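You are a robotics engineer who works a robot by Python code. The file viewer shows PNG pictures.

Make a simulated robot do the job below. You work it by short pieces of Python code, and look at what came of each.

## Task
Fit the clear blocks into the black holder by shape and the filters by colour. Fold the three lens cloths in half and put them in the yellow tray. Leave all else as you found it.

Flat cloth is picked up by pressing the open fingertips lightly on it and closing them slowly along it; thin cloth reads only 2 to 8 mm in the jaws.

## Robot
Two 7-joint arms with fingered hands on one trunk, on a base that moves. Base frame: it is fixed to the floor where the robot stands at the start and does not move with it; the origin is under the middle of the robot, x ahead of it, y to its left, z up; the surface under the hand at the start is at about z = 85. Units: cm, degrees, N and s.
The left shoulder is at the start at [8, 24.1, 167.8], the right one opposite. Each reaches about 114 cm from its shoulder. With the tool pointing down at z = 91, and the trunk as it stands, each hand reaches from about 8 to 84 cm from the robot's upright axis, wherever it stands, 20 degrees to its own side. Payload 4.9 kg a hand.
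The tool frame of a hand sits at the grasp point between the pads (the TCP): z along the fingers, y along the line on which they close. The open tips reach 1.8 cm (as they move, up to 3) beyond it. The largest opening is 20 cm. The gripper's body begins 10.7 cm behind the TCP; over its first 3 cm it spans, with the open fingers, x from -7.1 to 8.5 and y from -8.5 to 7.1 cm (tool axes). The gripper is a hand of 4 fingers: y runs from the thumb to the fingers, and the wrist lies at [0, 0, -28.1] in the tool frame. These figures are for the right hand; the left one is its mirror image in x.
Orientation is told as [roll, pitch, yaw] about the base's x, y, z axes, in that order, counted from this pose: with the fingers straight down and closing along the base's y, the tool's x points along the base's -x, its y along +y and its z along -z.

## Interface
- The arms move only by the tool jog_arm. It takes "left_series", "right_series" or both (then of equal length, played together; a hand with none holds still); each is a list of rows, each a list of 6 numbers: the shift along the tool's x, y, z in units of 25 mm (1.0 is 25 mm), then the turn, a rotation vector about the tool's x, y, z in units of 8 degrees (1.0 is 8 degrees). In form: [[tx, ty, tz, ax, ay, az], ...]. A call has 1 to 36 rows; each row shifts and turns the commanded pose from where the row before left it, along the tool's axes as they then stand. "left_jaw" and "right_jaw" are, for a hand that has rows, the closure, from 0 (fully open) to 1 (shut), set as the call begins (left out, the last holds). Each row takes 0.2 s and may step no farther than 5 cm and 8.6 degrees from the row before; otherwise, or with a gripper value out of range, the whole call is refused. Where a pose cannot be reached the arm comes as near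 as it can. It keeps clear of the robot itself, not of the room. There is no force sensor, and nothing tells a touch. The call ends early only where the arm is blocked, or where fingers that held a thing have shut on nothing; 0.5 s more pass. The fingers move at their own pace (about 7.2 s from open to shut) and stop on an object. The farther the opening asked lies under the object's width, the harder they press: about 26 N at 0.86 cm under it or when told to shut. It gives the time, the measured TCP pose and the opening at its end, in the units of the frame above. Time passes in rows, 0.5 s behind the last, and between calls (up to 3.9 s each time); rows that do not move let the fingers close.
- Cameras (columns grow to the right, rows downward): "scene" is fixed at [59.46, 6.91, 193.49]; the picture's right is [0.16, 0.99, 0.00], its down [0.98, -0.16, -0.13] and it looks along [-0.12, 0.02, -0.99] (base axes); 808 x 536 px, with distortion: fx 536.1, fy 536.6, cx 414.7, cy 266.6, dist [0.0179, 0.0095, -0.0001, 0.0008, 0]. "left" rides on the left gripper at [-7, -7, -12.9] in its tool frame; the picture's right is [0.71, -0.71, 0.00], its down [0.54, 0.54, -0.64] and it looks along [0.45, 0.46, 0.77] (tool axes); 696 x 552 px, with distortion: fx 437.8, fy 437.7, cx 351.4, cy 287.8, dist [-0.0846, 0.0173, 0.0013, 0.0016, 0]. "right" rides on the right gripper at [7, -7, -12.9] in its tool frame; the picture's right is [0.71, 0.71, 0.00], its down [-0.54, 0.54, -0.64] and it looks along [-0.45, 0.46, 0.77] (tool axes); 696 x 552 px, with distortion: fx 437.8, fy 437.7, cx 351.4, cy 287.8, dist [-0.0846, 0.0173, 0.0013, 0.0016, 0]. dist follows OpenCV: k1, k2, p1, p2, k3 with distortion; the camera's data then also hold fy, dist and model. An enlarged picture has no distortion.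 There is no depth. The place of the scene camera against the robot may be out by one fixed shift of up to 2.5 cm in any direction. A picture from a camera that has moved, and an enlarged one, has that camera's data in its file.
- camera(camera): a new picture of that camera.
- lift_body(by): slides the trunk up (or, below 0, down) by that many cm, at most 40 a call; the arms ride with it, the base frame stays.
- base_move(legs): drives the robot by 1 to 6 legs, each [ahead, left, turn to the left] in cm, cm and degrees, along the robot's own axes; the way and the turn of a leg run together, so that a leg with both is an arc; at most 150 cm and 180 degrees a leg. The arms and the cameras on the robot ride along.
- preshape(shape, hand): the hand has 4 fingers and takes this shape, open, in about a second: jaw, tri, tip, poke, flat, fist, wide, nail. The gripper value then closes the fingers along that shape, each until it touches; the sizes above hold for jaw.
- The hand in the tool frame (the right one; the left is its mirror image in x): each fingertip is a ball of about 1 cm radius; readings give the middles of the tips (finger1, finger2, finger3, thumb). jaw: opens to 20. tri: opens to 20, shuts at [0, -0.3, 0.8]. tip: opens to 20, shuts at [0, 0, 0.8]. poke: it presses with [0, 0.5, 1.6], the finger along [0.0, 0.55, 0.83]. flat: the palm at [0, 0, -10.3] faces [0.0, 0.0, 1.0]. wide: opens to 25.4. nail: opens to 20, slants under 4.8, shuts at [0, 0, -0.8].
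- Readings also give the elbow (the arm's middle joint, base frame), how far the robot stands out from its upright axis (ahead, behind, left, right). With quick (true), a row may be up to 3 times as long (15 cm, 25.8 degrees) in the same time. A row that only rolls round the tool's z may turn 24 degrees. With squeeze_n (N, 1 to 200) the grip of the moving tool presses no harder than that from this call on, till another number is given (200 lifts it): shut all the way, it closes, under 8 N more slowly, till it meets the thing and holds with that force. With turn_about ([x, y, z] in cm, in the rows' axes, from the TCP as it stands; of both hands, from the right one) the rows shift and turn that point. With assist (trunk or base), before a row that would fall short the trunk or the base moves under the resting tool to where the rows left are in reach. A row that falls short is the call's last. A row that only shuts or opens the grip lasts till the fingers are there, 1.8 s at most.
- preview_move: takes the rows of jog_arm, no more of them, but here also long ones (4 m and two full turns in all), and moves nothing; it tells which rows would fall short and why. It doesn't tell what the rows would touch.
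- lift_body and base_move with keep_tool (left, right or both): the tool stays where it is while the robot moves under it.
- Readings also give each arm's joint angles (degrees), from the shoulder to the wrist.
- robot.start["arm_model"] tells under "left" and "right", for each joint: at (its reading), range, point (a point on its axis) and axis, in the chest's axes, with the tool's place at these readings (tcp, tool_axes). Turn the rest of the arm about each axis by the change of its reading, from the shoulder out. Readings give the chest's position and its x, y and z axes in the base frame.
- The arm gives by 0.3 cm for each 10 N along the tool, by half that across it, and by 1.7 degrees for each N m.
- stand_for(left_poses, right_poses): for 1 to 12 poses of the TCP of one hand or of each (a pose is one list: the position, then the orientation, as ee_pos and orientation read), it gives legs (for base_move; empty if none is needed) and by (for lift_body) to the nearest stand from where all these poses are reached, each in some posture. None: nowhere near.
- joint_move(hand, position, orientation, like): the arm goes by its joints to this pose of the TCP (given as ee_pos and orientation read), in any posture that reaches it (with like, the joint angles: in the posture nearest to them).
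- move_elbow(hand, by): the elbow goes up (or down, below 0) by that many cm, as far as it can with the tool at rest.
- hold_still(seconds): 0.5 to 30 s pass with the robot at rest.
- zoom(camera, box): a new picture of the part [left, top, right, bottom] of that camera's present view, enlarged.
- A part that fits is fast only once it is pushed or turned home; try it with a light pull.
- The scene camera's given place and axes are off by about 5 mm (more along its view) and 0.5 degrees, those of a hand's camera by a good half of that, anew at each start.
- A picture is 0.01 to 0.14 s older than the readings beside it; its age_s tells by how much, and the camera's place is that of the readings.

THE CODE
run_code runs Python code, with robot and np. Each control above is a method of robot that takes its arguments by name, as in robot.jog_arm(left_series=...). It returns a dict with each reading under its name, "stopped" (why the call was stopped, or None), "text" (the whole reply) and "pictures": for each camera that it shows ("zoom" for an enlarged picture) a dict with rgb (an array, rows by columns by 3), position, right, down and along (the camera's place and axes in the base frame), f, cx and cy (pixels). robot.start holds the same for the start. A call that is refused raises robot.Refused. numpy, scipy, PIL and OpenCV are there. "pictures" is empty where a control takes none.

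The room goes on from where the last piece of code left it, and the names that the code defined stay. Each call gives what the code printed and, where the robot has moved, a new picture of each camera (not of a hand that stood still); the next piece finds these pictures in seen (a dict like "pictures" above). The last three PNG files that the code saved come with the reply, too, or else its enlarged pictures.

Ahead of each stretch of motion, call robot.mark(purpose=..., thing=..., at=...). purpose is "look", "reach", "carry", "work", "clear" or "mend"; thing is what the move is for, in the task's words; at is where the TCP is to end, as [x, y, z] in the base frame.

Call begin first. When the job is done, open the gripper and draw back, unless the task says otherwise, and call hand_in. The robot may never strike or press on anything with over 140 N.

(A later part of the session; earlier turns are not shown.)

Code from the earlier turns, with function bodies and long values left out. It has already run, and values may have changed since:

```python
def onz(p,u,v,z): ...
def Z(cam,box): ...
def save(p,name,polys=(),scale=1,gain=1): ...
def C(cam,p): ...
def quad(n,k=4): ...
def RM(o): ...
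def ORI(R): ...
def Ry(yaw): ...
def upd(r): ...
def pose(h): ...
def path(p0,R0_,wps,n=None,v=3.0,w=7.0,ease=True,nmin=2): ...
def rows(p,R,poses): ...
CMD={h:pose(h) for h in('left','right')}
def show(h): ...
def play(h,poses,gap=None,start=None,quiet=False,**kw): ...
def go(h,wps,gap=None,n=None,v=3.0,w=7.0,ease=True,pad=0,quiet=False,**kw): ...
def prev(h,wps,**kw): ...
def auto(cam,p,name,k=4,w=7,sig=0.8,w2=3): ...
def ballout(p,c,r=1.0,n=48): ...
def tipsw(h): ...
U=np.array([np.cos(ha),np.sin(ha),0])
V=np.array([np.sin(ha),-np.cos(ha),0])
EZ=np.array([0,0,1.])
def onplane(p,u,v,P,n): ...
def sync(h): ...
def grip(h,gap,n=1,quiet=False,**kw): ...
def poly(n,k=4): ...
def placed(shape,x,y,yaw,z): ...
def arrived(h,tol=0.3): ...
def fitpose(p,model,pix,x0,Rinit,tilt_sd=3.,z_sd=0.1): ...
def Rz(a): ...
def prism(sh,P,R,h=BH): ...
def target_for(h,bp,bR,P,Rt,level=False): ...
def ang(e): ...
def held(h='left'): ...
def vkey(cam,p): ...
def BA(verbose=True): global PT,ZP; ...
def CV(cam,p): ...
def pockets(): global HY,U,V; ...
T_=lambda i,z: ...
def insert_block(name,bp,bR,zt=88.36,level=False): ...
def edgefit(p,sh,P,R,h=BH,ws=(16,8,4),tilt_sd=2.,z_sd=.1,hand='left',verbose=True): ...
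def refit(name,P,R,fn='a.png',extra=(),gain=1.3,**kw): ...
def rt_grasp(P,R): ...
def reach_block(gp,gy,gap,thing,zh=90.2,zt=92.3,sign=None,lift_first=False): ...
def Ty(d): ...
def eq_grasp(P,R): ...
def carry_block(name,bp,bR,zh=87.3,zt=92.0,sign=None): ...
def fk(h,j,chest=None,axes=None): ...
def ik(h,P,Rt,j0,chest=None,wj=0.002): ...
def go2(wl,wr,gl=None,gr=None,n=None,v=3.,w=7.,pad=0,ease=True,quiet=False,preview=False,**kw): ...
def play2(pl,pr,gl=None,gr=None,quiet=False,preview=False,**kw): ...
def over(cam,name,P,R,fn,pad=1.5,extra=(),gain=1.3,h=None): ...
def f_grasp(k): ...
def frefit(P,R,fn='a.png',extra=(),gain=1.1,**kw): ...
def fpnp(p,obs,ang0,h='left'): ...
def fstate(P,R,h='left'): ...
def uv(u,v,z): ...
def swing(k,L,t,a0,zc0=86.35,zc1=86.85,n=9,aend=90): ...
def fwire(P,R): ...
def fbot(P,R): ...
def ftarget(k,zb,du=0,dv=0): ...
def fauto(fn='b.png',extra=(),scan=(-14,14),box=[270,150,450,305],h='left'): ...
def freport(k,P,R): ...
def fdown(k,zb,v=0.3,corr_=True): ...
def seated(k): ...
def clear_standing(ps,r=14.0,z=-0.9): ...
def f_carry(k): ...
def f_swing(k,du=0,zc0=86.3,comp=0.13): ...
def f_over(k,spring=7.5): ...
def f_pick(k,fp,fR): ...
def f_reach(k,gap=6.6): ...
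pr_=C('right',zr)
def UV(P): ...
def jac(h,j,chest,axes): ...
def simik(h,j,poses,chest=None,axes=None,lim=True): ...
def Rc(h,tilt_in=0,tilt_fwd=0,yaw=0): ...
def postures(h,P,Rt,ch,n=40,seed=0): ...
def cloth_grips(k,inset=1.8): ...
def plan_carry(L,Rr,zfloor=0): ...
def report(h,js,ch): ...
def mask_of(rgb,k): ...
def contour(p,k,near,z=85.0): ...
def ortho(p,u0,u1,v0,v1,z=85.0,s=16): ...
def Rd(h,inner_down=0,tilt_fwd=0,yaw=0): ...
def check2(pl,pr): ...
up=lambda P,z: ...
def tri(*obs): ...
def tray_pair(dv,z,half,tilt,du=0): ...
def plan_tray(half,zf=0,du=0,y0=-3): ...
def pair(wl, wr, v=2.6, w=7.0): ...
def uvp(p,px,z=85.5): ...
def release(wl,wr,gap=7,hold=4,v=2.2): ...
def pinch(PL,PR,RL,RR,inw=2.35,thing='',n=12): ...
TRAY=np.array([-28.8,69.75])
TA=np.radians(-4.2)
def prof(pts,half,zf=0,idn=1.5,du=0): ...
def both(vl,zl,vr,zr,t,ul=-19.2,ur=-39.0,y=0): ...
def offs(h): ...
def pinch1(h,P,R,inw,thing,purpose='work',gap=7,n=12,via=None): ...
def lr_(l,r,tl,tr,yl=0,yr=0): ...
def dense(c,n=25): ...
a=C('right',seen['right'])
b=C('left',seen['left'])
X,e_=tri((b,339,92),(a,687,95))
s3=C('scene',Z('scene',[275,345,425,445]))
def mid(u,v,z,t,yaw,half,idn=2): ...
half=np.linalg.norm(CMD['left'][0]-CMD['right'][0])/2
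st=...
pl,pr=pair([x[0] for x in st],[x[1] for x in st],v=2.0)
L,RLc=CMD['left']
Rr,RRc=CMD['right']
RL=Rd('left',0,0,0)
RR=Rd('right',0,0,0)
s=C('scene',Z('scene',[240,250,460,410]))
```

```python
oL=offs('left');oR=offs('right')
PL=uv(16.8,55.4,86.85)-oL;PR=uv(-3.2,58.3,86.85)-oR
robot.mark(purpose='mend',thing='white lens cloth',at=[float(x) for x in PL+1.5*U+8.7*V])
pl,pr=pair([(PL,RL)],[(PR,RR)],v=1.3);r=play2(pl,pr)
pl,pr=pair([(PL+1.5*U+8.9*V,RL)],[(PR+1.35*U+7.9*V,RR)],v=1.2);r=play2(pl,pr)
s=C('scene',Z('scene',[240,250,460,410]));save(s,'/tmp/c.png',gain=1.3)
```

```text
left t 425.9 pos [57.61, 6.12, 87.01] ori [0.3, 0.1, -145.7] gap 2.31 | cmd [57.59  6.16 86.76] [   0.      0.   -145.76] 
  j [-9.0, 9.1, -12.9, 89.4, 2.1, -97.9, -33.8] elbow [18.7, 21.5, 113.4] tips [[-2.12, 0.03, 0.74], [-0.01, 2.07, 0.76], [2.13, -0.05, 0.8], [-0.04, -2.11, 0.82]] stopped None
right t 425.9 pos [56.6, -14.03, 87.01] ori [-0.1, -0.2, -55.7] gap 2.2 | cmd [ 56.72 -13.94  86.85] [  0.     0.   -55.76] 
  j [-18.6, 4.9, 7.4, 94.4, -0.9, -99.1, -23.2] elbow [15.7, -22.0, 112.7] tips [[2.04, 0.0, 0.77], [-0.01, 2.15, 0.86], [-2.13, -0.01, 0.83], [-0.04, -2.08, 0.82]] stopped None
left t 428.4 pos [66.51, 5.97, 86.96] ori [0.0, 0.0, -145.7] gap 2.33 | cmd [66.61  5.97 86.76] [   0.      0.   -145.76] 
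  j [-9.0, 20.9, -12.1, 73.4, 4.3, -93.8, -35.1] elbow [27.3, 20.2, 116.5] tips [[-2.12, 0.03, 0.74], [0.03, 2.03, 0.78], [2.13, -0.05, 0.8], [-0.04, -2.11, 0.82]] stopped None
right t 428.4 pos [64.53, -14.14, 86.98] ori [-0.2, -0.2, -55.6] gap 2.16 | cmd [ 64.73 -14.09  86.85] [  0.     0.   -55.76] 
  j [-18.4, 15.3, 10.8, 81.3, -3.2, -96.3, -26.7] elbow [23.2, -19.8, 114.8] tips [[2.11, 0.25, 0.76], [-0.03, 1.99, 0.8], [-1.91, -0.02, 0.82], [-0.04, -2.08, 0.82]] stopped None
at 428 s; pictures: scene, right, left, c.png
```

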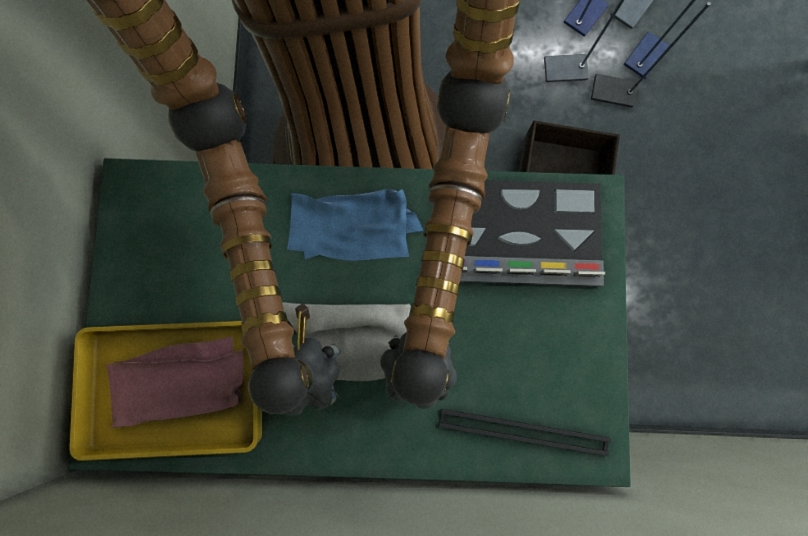

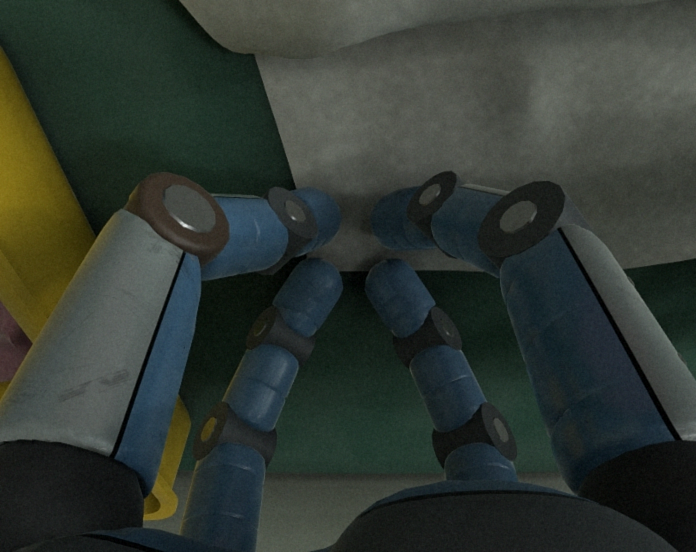

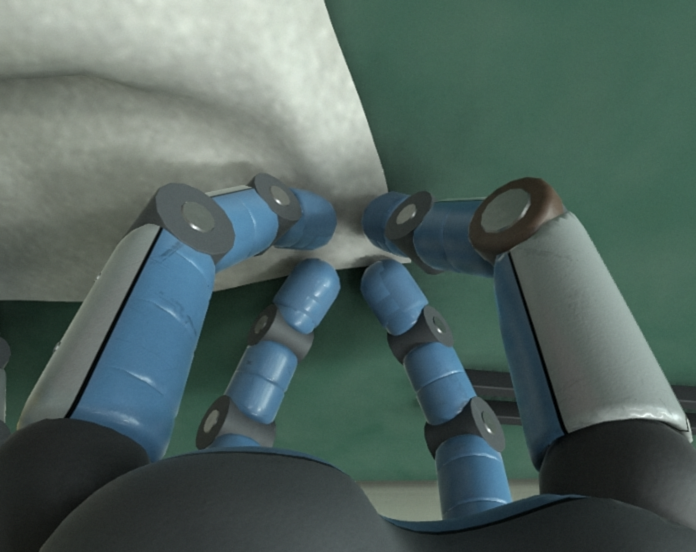

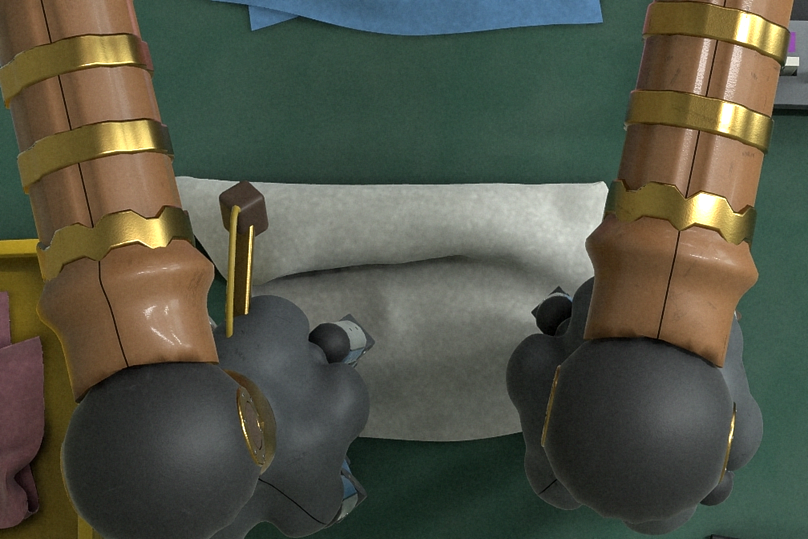

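```python
L,_=CMD['left'];Rr,_=CMD['right'];RL=Rd('left',2,0,8);RR=Rd('right',2,0,6)
pl,pr=pair([(L+1.6*EZ,CMD['left'][1]),(uv(19.3,60.6,90.5),RL)],[(Rr+1.6*EZ,CMD['right'][1]),(uv(-4.0,62.8,90.5),RR)],v=.9)
robot.mark(purpose='reach',thing='white lens cloth',at=[float(x) for x in uv(19.3,60.6,90.5)])
r=play2(pl[:2],pr[:2],quiet=True);r=play2(pl[2:]+[pl[-1]]*1,pr[2:]+[pr[-1]]*1,gl=7.3,gr=7.3)
s=C('scene',Z('scene',[240,250,460,410]));save(s,'/tmp/c.png',gain=1.3)
```

```text
left t 431.4 pos [63.22, 7.66, 90.57] ori [-1.5, 1.7, -137.8] gap 7.15 | cmd [63.14  7.64 90.5 ] [  -1.41    1.41 -137.78] 
  j [-8.9, 16.0, -11.6, 85.4, 0.9, -101.4, -27.7] elbow [23.9, 20.9, 115.0] tips [[-4.59, 0.0, 0.8], [0.02, 4.57, 0.78], [4.68, -0.02, 0.86], [0.06, -4.63, 0.83]] stopped None
right t 431.4 pos [60.92, -15.67, 90.44] ori [-1.3, -1.3, -49.6] gap 7.28 | cmd [ 60.95 -15.66  90.5 ] [ -1.41  -1.41 -49.74] 
  j [-18.0, 10.5, 9.5, 92.5, -3.7, -103.0, -32.4] elbow [19.81, -20.9, 113.6] tips [[4.6, -0.01, 0.86], [-0.01, 4.62, 0.8], [-4.58, 0.02, 0.78], [0.03, -4.63, 0.83]] stopped None
at 431 s; pictures: scene, right, left, c.png
```

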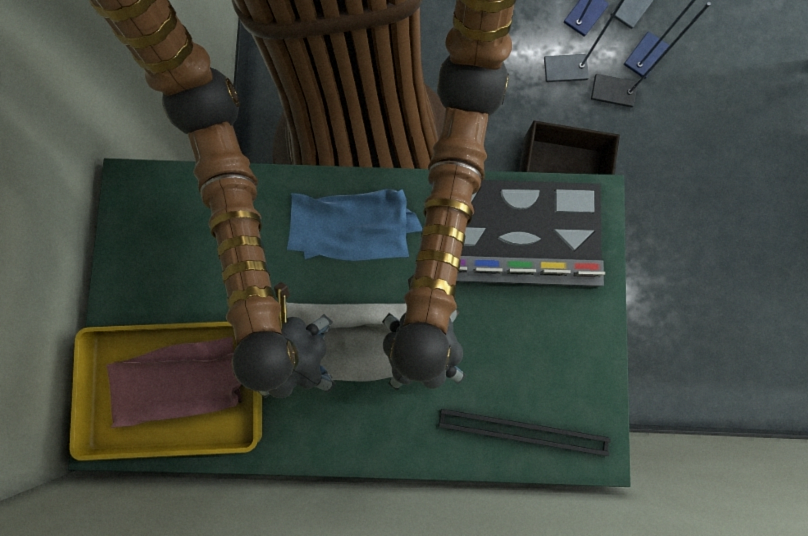

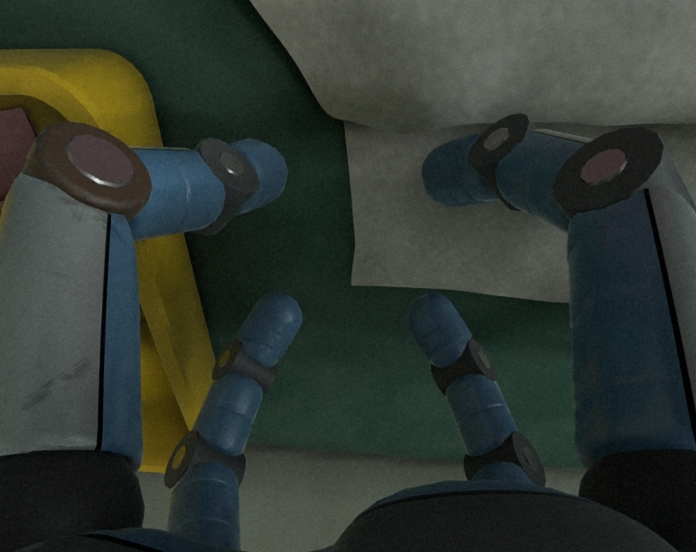

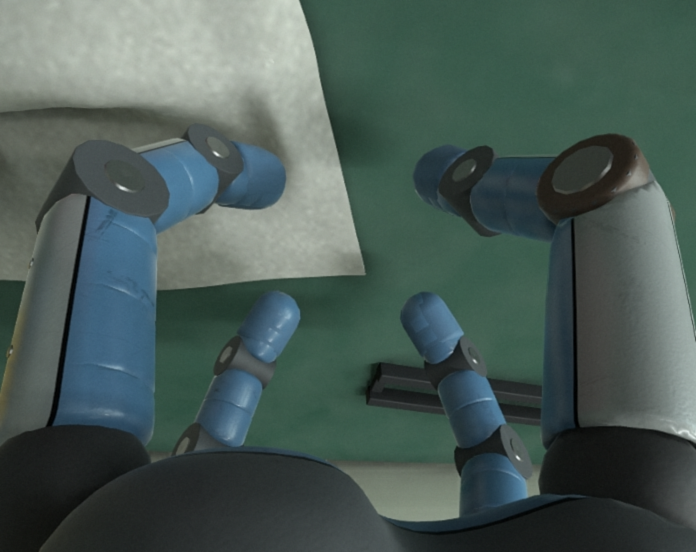

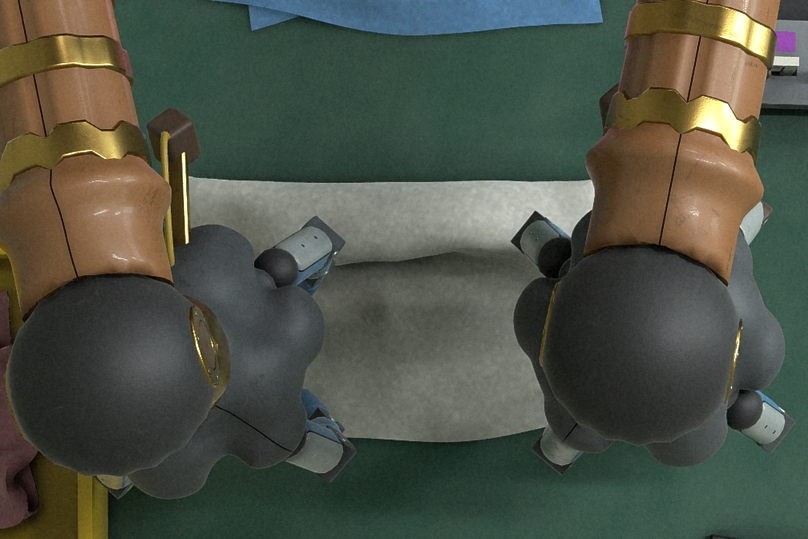

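```python
a=C('right',seen['right']);b=C('left',seen['left'])
print('R',[uvp(a,px,85).tolist() for px in((351,285),(354,240),(345,125),(410,289),(565,302))],'pleat',[[uvp(a,px,z).tolist() for z in(85.5,87)] for px in((335,118),(440,127),(650,118))])
print('L',[uvp(b,px,85).tolist() for px in((366,274),(345,170),(315,70),(300,0),(280,277),(160,289))],'pleat',[[uvp(b,px,z).tolist() for z in(85.5,87)] for px in((100,107),(200,110),(260,100))])
print('scene pleat',[uvp(s,px,86.5).tolist() for px in((340,264),(450,252),(510,258))],'near',[uvp(s,px,85.3).tolist() for px in((190,176),(400,182),(590,180))])
save(np.hstack([np.clip(ortho(a,-12,24,50,72,85.2,20)*1.6,0,255),ortho(b,-12,24,50,72,85.2,20)]),'/tmp/a.png',gain=1.2)
```

```text
R [[-3.88, 68.0], [-4.05, 65.09], [-5.07, 59.4], [-0.69, 67.84], [8.02, 67.59]] pleat [[[-5.5, 58.99], [-5.45, 58.47]], [[-1.25, 58.83], [-1.56, 58.32]], [[7.05, 57.23], [6.03, 56.86]]]
L [[21.06, 65.07], [19.12, 59.13], [17.35, 54.95], [16.56, 52.54], [16.4, 65.78], [9.72, 67.34]] pleat [[[8.69, 57.18], [9.4, 56.63]], [[12.8, 56.91], [13.18, 56.39]], [[15.25, 56.24], [15.43, 55.78]]]
scene pleat [[0.99, 57.57], [7.39, 56.67], [10.91, 56.9]] near [[-8.38, 52.66], [4.12, 52.61], [15.41, 52.12]]
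at 431 s; pictures: a.png
```

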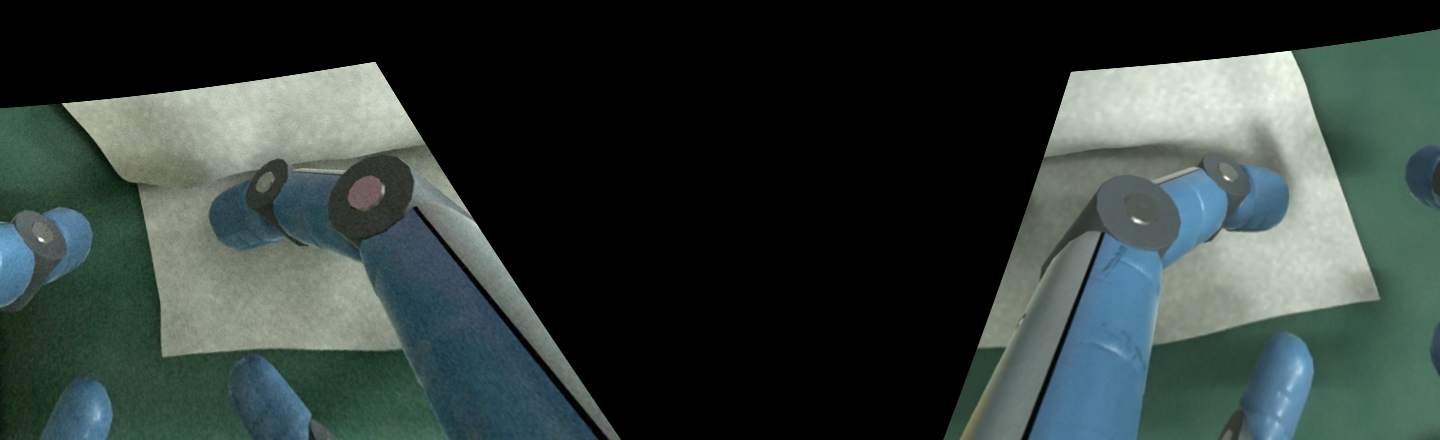

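```python
def pinch2(PL,PR,yl,yr,inl,inr,thing,gap=7,n=12):
    RL=Rd('left',2,0,yl);RR=Rd('right',2,0,yr);PL=PL-offs('left');PR=PR-offs('right')
    dl=-(Rz(yl)@U)*inl;dr=(Rz(yr)@U)*inr
    robot.mark(purpose='reach',thing=thing,at=[float(x) for x in PL])
    pl,pr=pair([(PL+1.5*EZ,RL),(PL,RL)],[(PR+1.5*EZ,RR),(PR,RR)],v=1.1);play2(pl,pr,gl=gap,gr=gap)
    robot.mark(purpose='work',thing=thing,at=[float(x) for x in PL+dl])
    k=np.r_[np.arange(1,n+1)/n,1,1,1,1,1];zz=np.r_[np.zeros(n-1),.1,.2,.3,.4,.4,.4]
    return play2([(PL+dl*t+z*EZ,RL) for t,z in zip(k,zz)],[(PR+dr*t+z*EZ,RR) for t,z in zip(k,zz)],gl=0,gr=0,squeeze_n=18)
r=pinch2(uv(19.6,60.15,86.86),uv(-3.95,63.0,86.86),13,6,2.0,1.7,'white lens cloth')
save(Z('left',[200,110,500,348]),'/tmp/b.png',gain=1.4);save(Z('right',[200,110,500,348]),'/tmp/a.png',gain=2.2)
s=C('scene',Z('scene',[240,250,460,410]));save(s,'/tmp/c.png',gain=1.3)
```

```text
left t 433.1 pos [62.73, 7.96, 87.06] ori [-1.1, 1.3, -132.8] gap 6.86 | cmd [62.67  8.01 86.79] [  -1.41    1.41 -132.78] 
  j [-9.2, 15.1, -10.7, 81.6, 1.1, -96.9, -23.2] elbow [23.2, 20.9, 114.8] tips [[-4.56, 0.0, 0.79], [-0.02, 4.45, 0.82], [4.52, 0.08, 0.77], [0.05, -4.33, 0.77]] stopped None
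right t 433.1 pos [61.14, -15.67, 87.03] ori [-1.1, -1.3, -49.6] gap 7.02 | cmd [ 61.18 -15.63  86.92] [ -1.41  -1.41 -49.74] 
  j [-17.7, 10.5, 9.4, 87.7, -3.5, -98.1, -32.2] elbow [19.8, -21.0, 113.6] tips [[4.41, 0.0, 0.81], [-0.02, 4.41, 0.8], [-4.51, 0.0, 0.75], [-0.06, -4.52, 0.86]] stopped None
left t 436.7 pos [62.81, 5.96, 87.26] ori [-1.5, 1.3, -132.8] gap 0.0 | cmd [62.75  6.01 87.19] [  -1.41    1.41 -132.78] 
  j [-10.8, 16.3, -11.3, 80.5, 1.3, -97.2, -21.0] elbow [23.9, 20.3, 115.0] tips [[-1.02, 0.39, 0.67], [-0.04, 1.34, 0.2], [0.96, 0.41, 0.79], [-0.08, -0.46, 0.8]] stopped None
right t 436.7 pos [61.3, -13.93, 87.25] ori [-1.3, -1.4, -49.6] gap 0.13 | cmd [ 61.32 -13.94  87.32] [ -1.41  -1.41 -49.74] 
  j [-18.9, 11.1, 8.6, 87.3, -3.6, -98.5, -30.3] elbow [20.2, -20.5, 113.7] tips [[1.55, 0.01, -0.19], [0.09, 1.4, 0.92], [-1.3, -0.04, 0.9], [0.04, -0.4, 1.06]] stopped None
at 437 s; pictures: scene, right, left, b.png, a.png, c.png
```

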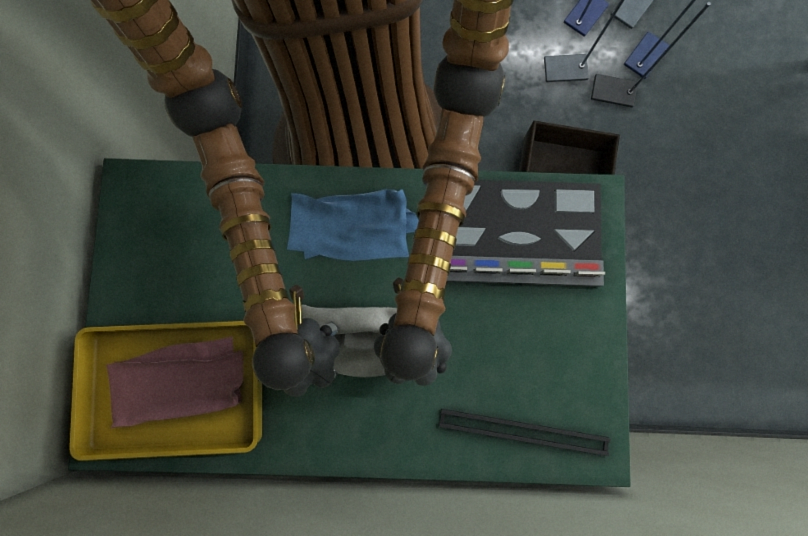

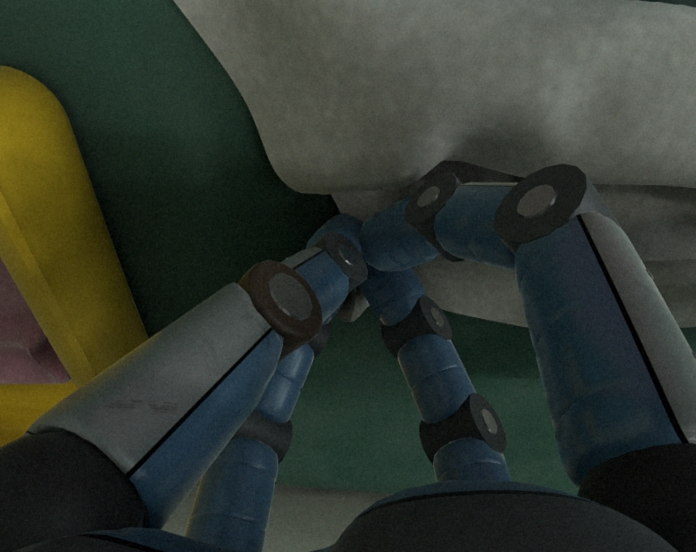

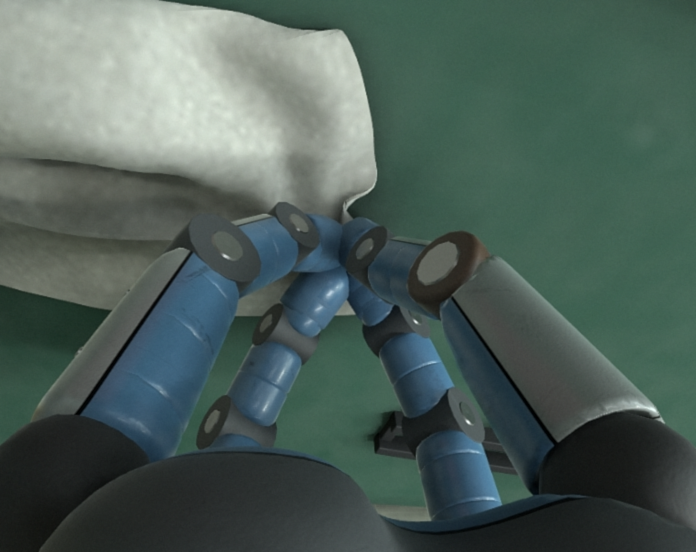

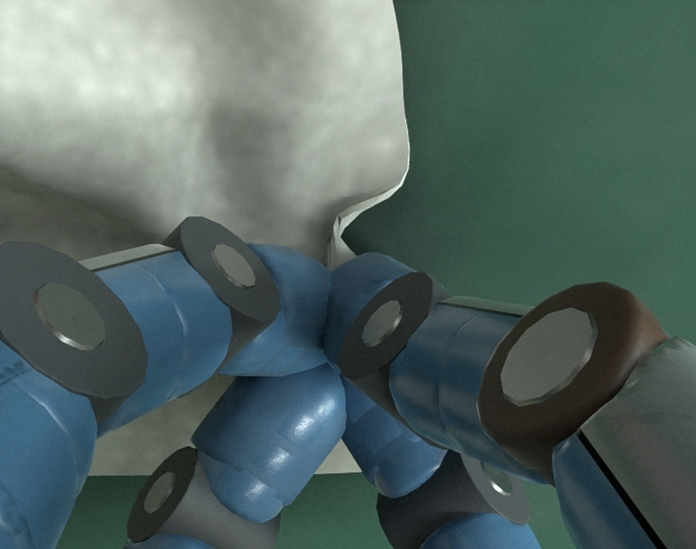

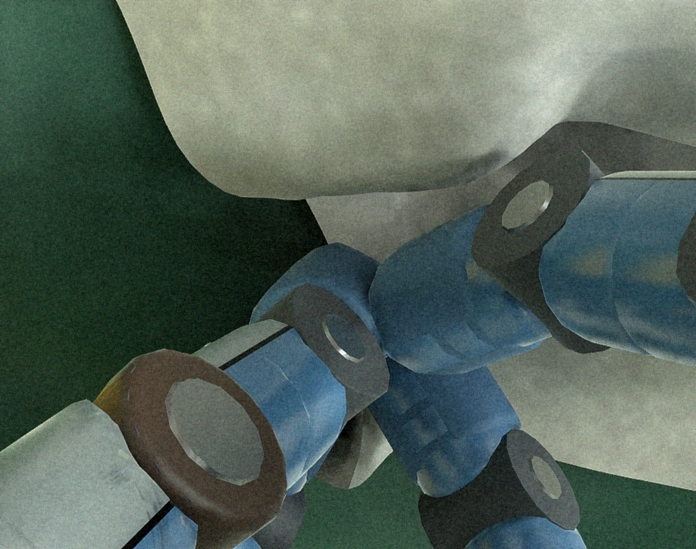

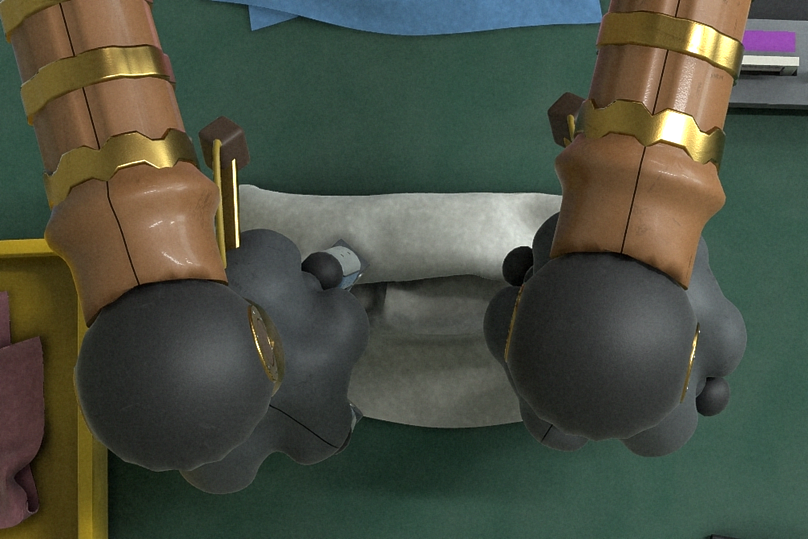

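```python
L,_=CMD['left'];Rr,_=CMD['right'];print(np.linalg.norm(L-Rr),UV(L),UV(Rr))
wl=[(up(L,96),Rd('left',2,7,11))];wr=[(up(Rr,96),Rd('right',2,7,7))]
robot.mark(purpose='work',thing='white lens cloth',at=[float(x) for x in wl[0][0]])
pl,pr=pair(wl,wr,v=1.4);r=play2(pl,pr)
s=C('scene',Z('scene',[240,270,460,430]));save(s,'/tmp/c.png',gain=1.3)
```

```text
19.99754241054048 [17.62 60.52 87.19] [-2.24 62.85 87.32]
left t 439.1 pos [62.8, 6.0, 96.12] ori [3.6, 6.2, -134.4] gap 0.0 | cmd [62.75  6.01 96.  ] [   3.56    6.35 -134.44] 
  j [-10.3, 13.4, -12.3, 96.4, -1.7, -103.7, -22.7] elbow [21.9, 20.81, 114.3] tips [[-1.17, 0.19, 0.91], [-0.02, 1.61, 0.91], [1.11, 0.3, 1.03], [0.01, -1.02, 0.88]] stopped None
right t 439.1 pos [61.28, -13.99, 95.9] ori [3.3, -6.3, -49.1] gap 0.11 | cmd [ 61.32 -13.94  96.  ] [  3.56  -6.35 -49.08] 
  j [-19.3, 8.7, 7.3, 102.1, -5.2, -104.6, -30.6] elbow [18.4, -20.9, 113.3] tips [[1.55, 0.01, -0.19], [0.09, 1.4, 0.92], [-1.3, -0.04, 0.9], [0.04, -0.4, 1.06]] stopped None
at 439 s; pictures: scene, right, left, c.png
```

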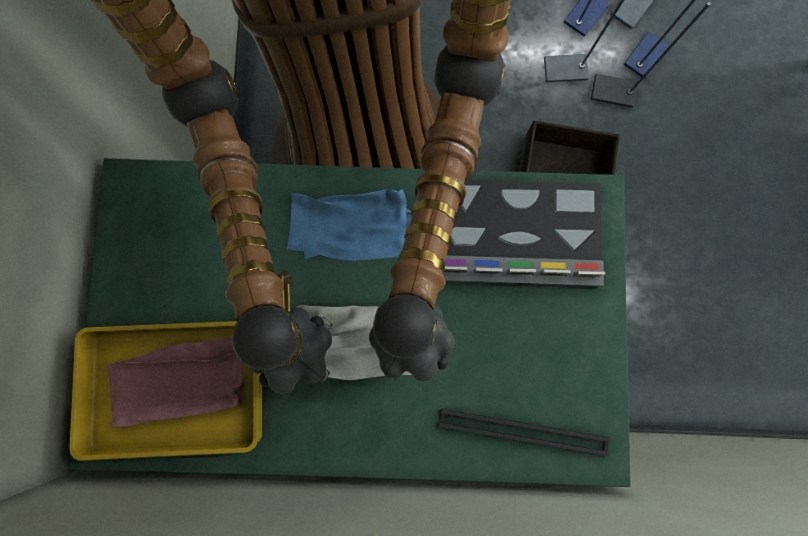

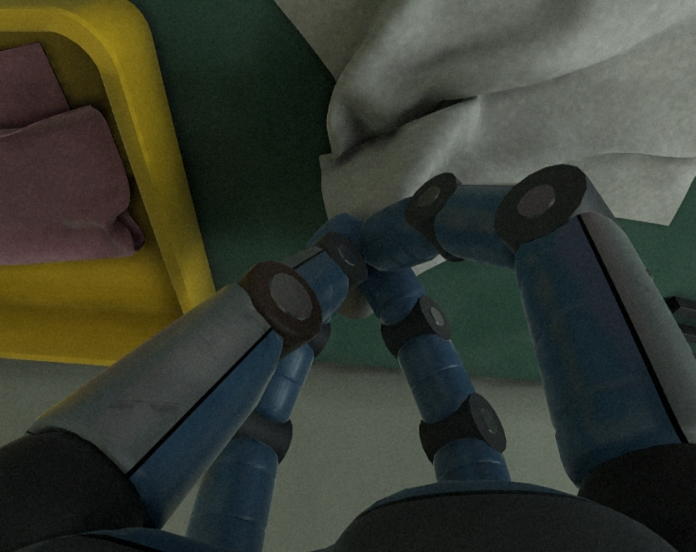

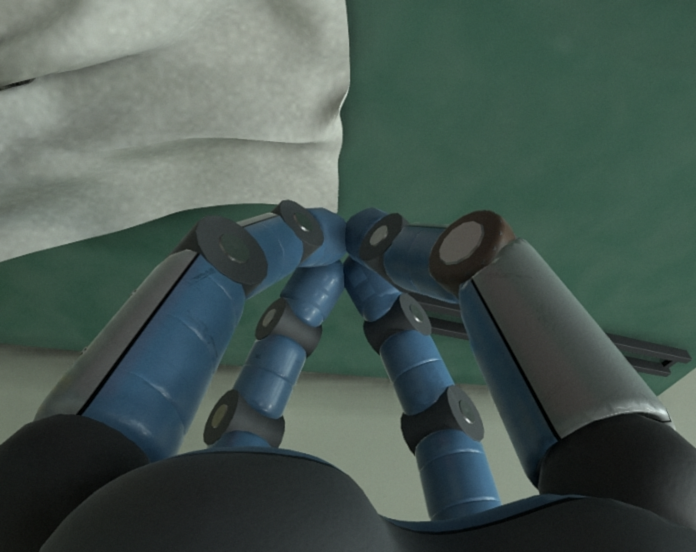

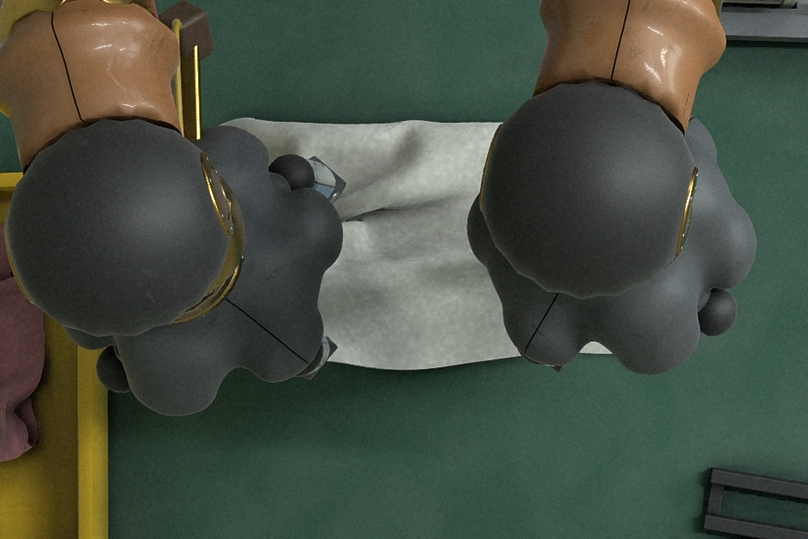

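```python
b=C('left',seen['left']);a=C('right',seen['right'])
print([uvp(b,px,85.1).tolist() for px in((337,208),(341,140),(340,118),(349,80),(345,0),(290,205),(230,203),(130,228))])
print('ridge',[uvp(b,px,86).tolist() for px in((335,141),(260,140),(200,140))]);print('TL by right',uvp(a,(671,225),85.1))
save(ortho(b,0,24,50,72,85.2,28),'/tmp/a.png',gain=1.2)
```

```text
[[18.16, 65.76], [17.55, 61.02], [17.26, 59.73], [17.34, 57.59], [16.44, 53.97], [15.16, 66.03], [11.38, 66.49], [4.72, 69.6]]
ridge [[17.14, 60.66], [13.11, 61.3], [9.88, 61.82]]
TL by right [18.22 66.05]
at 439 s; pictures: a.png
```

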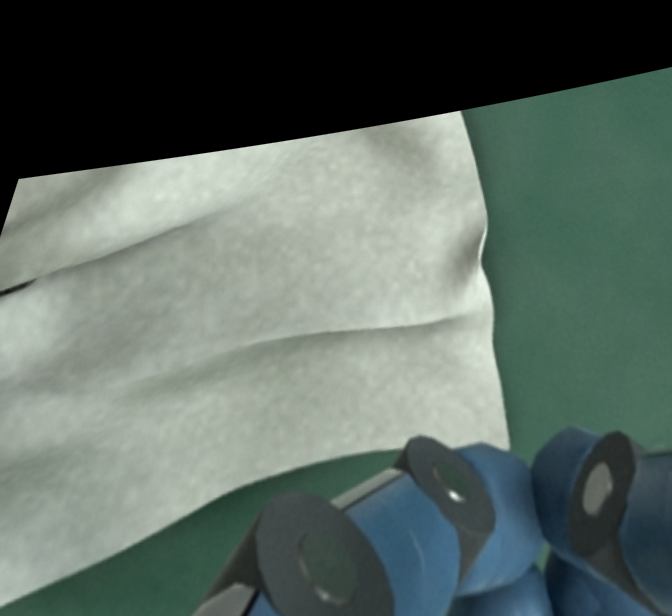

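```python
o=offs('left');RL=Rd('left',2,-1.5,6);PL=uv(17.45,60.55,86.87)-o;dl=-(Rz(6)@U)*2.0
robot.mark(purpose='mend',thing='white lens cloth',at=[float(x) for x in PL])
go('left',[(PL+2.5*EZ,RL),(PL,RL)],gap=7.3,n=15)
n=13;k=np.r_[np.arange(1,n+1)/n,1,1,1]
r=play('left',[(PL+dl*t,RL) for t in k],gap=0,squeeze_n=18)
save(Z('left',[200,110,500,348]),'/tmp/b.png',gain=1.3)
s=C('scene',Z('scene',[240,270,460,430]));save(s,'/tmp/c.png',gain=1.3)
```

```text
left t 442.4 pos [62.78, 5.76, 87.08] ori [-2.3, 0.6, -139.6] gap 7.39 | cmd [62.69  5.85 86.75] [  -2.47    0.35 -139.8 ] 
  j [-10.3, 17.0, -12.3, 79.2, 1.9, -97.4, -27.4] elbow [24.4, 20.3, 115.3] tips [[-4.69, -0.1, 0.82], [0.04, 4.44, 0.79], [4.71, -0.03, 0.76], [0.01, -4.66, 0.78]] stopped None
left t 445.9 pos [62.65, 3.83, 87.28] ori [-2.3, 0.5, -139.9] gap 0.0 | cmd [62.53  3.85 86.75] [  -2.47    0.35 -139.8 ] 
  j [-11.9, 17.9, -12.8, 78.3, 2.4, -97.4, -25.7] elbow [24.9, 19.7, 115.5] tips [[-0.97, 0.05, 0.83], [0.08, 1.4, 0.81], [0.88, 0.19, 0.86], [-0.01, -0.81, 0.87]] stopped None
at 446 s; pictures: scene, left, b.png, c.png
```

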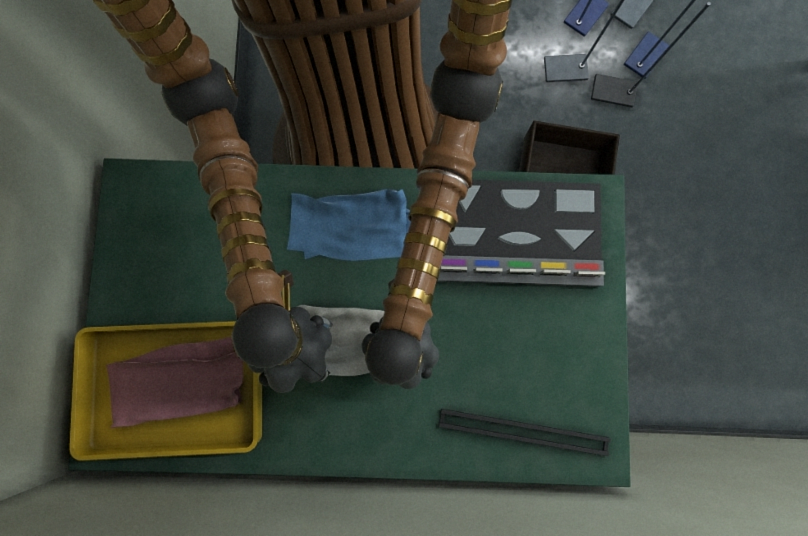

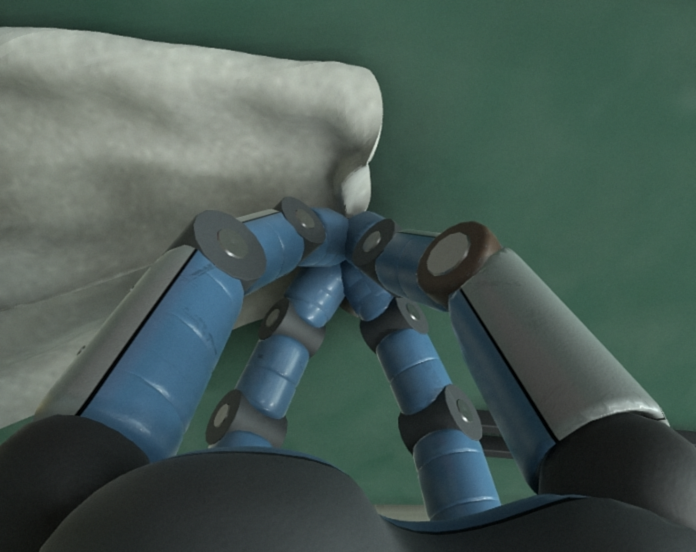

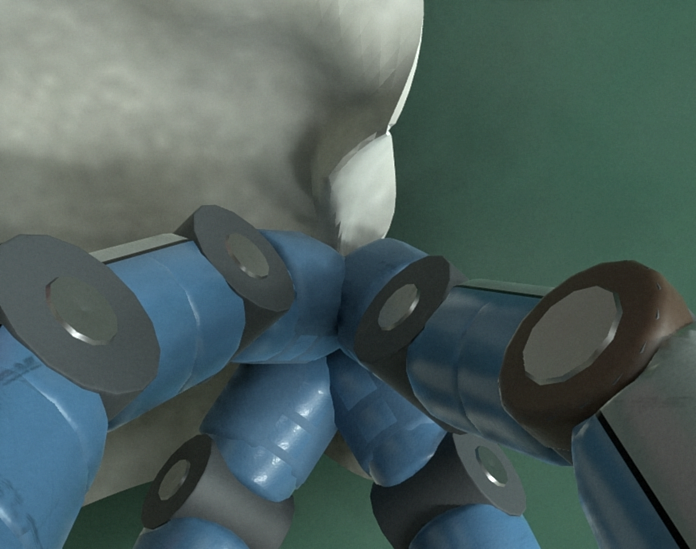

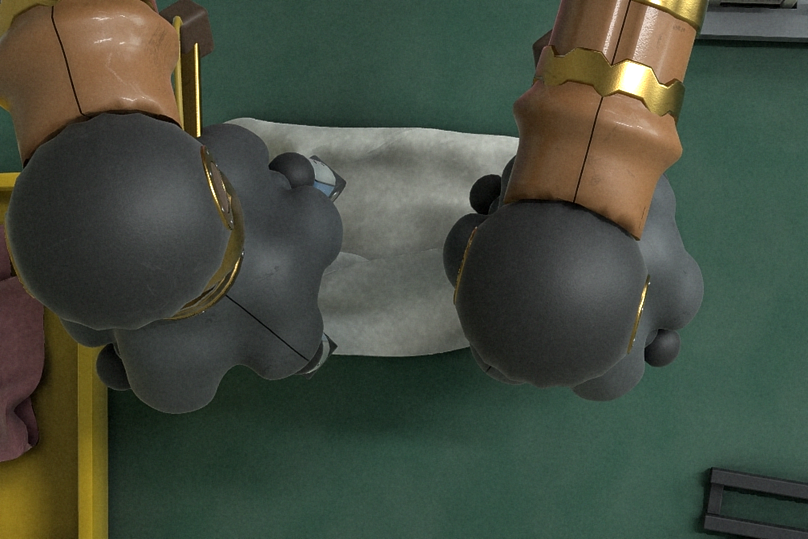

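```python
L,_=CMD['left'];Rr,RRc=CMD['right']
robot.mark(purpose='work',thing='white lens cloth',at=[float(x) for x in up(L+1.6*U,96)])
r=go('left',[(up(L+.7*U,91),Rd('left',2,2,6)),(up(L+1.7*U,96),Rd('left',2,7,7))],v=1.3)
print(np.linalg.norm(pose('left')[0]-pose('right')[0]))
s=C('scene',Z('scene',[240,270,460,430]));save(s,'/tmp/c.png',gain=1.3)
```

```text
left t 448.5 pos [62.91, 5.45, 96.1] ori [3.6, 6.1, -138.2] gap 0.0 | cmd [62.84  5.52 96.  ] [   3.56    6.35 -138.44] 
  j [-10.2, 13.7, -12.8, 96.1, -1.1, -103.4, -25.9] elbow [22.0, 20.7, 114.3] tips [[-1.13, 0.12, 0.77], [0.08, 1.4, 0.81], [0.88, 0.19, 0.86], [-0.01, -0.81, 0.87]] stopped None
19.518373395342145
at 449 s; pictures: scene, left, c.png
```

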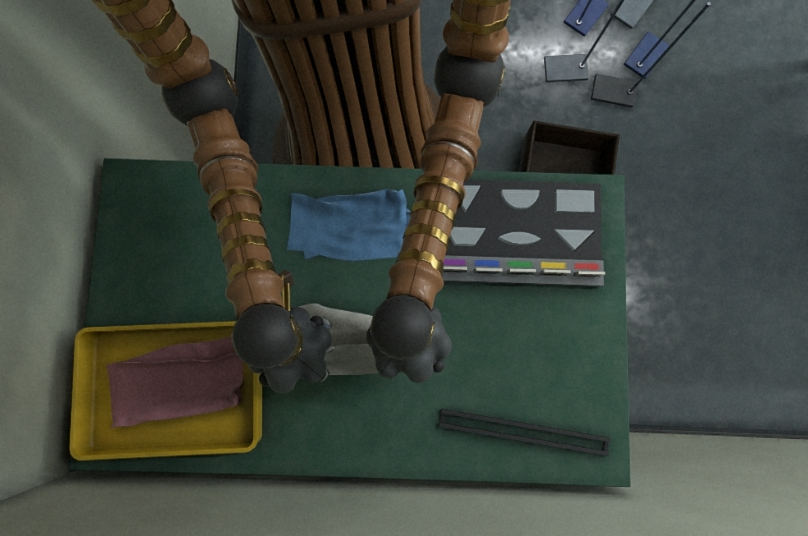

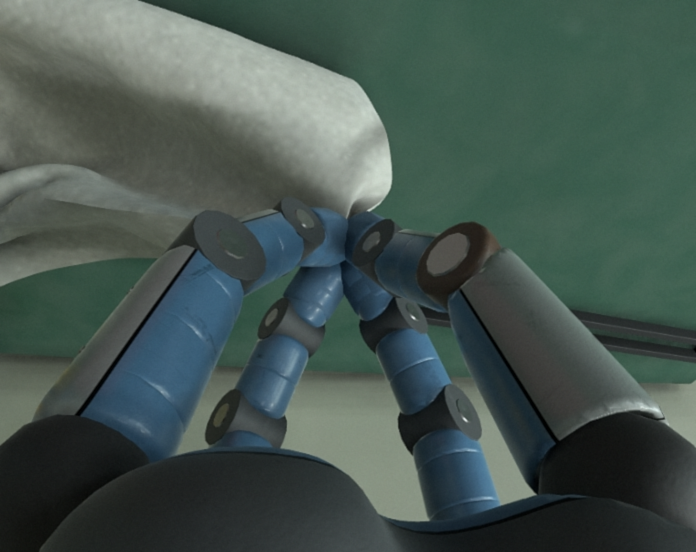

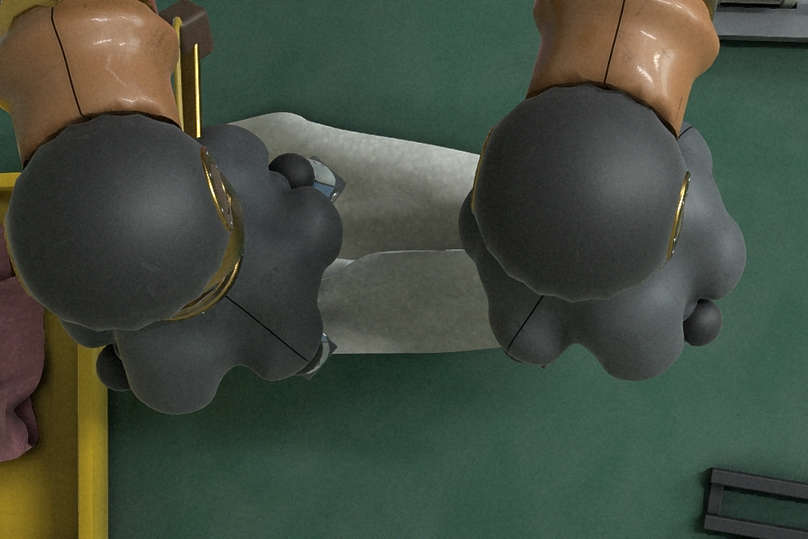

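```python
import inspect
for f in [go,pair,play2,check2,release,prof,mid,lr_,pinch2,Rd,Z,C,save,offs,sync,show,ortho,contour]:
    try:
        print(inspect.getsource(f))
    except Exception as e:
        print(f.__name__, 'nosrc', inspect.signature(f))
print(CMD)
ps=C('scene'); save(ps,'s.png')
pl_=C('left'); save(pl_,'l.png')
pr_=C('right'); save(pr_,'r.png')
```

```text
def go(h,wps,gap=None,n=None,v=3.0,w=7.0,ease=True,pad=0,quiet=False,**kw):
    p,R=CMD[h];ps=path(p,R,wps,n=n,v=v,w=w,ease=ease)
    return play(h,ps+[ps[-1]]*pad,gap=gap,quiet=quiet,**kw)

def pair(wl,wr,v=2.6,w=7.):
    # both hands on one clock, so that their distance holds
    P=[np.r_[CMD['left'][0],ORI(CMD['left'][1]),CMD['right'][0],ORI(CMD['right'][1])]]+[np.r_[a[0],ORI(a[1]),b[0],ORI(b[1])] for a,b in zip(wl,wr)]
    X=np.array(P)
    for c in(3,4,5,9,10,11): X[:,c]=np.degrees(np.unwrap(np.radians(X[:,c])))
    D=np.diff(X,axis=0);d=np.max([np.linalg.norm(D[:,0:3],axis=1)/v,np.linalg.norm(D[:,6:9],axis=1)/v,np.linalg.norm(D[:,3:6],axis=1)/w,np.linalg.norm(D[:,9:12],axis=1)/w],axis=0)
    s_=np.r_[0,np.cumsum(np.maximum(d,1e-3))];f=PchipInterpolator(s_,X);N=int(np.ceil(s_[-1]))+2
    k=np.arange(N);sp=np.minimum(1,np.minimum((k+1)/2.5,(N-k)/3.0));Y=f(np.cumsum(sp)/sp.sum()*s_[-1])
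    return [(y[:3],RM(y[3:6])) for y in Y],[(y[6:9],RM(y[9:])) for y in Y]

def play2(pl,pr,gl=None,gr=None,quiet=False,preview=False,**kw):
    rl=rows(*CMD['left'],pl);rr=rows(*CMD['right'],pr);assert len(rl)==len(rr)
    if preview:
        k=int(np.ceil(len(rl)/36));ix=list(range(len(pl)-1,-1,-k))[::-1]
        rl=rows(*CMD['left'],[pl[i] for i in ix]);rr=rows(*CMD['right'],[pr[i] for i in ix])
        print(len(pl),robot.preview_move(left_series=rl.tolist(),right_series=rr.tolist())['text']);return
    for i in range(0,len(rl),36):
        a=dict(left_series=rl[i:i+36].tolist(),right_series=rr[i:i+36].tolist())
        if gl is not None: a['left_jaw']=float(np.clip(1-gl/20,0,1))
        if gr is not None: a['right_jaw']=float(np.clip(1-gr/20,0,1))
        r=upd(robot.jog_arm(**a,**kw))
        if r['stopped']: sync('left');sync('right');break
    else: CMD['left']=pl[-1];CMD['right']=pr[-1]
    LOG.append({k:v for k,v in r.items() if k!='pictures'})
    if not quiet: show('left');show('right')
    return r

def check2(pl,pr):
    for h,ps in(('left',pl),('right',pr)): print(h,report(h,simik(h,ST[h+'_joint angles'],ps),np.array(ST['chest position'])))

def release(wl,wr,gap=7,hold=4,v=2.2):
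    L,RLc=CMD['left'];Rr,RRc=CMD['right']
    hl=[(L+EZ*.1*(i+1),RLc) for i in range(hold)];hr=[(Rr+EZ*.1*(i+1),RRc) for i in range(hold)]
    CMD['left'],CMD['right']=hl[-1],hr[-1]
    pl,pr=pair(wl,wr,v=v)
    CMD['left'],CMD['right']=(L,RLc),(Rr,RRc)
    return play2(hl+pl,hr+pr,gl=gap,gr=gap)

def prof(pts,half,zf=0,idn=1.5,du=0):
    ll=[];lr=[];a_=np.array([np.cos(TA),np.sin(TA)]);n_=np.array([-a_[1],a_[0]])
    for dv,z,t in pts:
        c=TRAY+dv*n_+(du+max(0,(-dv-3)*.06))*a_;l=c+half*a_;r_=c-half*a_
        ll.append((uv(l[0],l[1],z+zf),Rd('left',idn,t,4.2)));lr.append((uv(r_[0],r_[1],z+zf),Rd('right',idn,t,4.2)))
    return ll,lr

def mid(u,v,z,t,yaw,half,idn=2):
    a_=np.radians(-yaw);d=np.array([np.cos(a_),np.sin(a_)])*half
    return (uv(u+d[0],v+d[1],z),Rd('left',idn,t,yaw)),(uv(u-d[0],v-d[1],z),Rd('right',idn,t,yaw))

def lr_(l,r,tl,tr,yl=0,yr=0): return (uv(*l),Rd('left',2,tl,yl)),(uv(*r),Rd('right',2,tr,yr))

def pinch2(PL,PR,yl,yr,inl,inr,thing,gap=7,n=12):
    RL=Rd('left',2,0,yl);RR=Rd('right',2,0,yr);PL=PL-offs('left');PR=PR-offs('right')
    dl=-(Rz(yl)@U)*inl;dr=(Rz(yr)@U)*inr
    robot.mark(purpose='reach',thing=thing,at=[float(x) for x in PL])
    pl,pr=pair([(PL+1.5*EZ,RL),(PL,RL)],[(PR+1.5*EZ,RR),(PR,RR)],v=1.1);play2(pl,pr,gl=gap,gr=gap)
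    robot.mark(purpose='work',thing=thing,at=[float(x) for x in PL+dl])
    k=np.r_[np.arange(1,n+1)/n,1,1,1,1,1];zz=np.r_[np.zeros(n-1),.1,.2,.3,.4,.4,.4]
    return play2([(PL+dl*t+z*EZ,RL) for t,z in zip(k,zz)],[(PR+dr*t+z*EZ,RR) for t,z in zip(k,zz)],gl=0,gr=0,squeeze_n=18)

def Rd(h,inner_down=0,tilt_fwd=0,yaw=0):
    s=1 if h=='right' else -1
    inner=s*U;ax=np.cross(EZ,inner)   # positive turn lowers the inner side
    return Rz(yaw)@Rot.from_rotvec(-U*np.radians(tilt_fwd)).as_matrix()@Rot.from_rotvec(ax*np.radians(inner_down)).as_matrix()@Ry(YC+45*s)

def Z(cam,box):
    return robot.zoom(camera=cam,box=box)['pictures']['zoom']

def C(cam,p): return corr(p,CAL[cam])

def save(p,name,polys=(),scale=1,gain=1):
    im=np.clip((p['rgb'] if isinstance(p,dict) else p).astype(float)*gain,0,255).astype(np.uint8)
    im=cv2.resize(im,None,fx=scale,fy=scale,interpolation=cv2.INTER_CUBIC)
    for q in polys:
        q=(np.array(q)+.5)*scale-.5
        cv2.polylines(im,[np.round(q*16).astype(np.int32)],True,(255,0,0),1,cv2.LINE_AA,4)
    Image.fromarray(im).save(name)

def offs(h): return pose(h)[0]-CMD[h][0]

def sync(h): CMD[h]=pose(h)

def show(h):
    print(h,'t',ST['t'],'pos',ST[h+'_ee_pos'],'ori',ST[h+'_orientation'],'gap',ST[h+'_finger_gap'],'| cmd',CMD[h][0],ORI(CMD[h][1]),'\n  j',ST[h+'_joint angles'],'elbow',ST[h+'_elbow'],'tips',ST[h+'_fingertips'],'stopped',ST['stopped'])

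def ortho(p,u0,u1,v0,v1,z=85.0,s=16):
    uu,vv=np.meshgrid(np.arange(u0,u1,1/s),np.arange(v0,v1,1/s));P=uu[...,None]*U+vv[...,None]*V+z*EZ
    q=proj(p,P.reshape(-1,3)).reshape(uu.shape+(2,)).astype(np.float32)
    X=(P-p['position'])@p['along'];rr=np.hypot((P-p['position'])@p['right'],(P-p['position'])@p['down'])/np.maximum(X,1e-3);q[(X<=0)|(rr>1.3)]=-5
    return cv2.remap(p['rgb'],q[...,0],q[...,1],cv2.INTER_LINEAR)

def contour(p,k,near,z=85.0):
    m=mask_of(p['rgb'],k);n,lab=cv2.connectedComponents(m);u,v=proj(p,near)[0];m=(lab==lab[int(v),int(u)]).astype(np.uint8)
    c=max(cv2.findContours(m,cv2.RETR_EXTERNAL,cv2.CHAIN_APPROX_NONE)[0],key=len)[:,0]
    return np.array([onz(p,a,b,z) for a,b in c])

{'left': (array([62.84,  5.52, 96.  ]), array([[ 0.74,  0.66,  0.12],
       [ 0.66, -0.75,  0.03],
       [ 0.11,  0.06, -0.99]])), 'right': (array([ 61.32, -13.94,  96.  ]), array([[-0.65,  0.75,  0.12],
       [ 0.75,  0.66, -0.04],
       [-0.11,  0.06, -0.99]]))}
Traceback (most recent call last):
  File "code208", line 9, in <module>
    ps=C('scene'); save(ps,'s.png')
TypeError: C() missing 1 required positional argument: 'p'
at 449 s; pictures: none, as the robot has not moved
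```

```python
def cam(c):
    r=robot.camera(camera=c)
    return C(c,r['pictures'][c])
ps=cam('scene'); save(ps,'s.png',scale=1.5)
pl_=cam('left'); save(pl_,'l.png')
pr_=cam('right'); save(pr_,'r.png')
print(U,V,TRAY,TA)
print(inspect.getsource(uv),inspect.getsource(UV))
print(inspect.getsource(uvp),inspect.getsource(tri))
```

```text
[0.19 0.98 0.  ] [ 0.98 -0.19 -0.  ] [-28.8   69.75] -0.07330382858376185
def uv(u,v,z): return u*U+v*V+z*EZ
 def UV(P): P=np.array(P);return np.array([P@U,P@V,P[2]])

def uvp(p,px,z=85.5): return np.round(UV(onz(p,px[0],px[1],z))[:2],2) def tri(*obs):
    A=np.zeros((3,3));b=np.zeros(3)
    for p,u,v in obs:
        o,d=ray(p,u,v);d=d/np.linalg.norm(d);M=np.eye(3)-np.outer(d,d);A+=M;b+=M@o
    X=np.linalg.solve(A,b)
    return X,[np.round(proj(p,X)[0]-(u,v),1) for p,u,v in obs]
at 449 s; pictures: s.png, l.png, r.png
```

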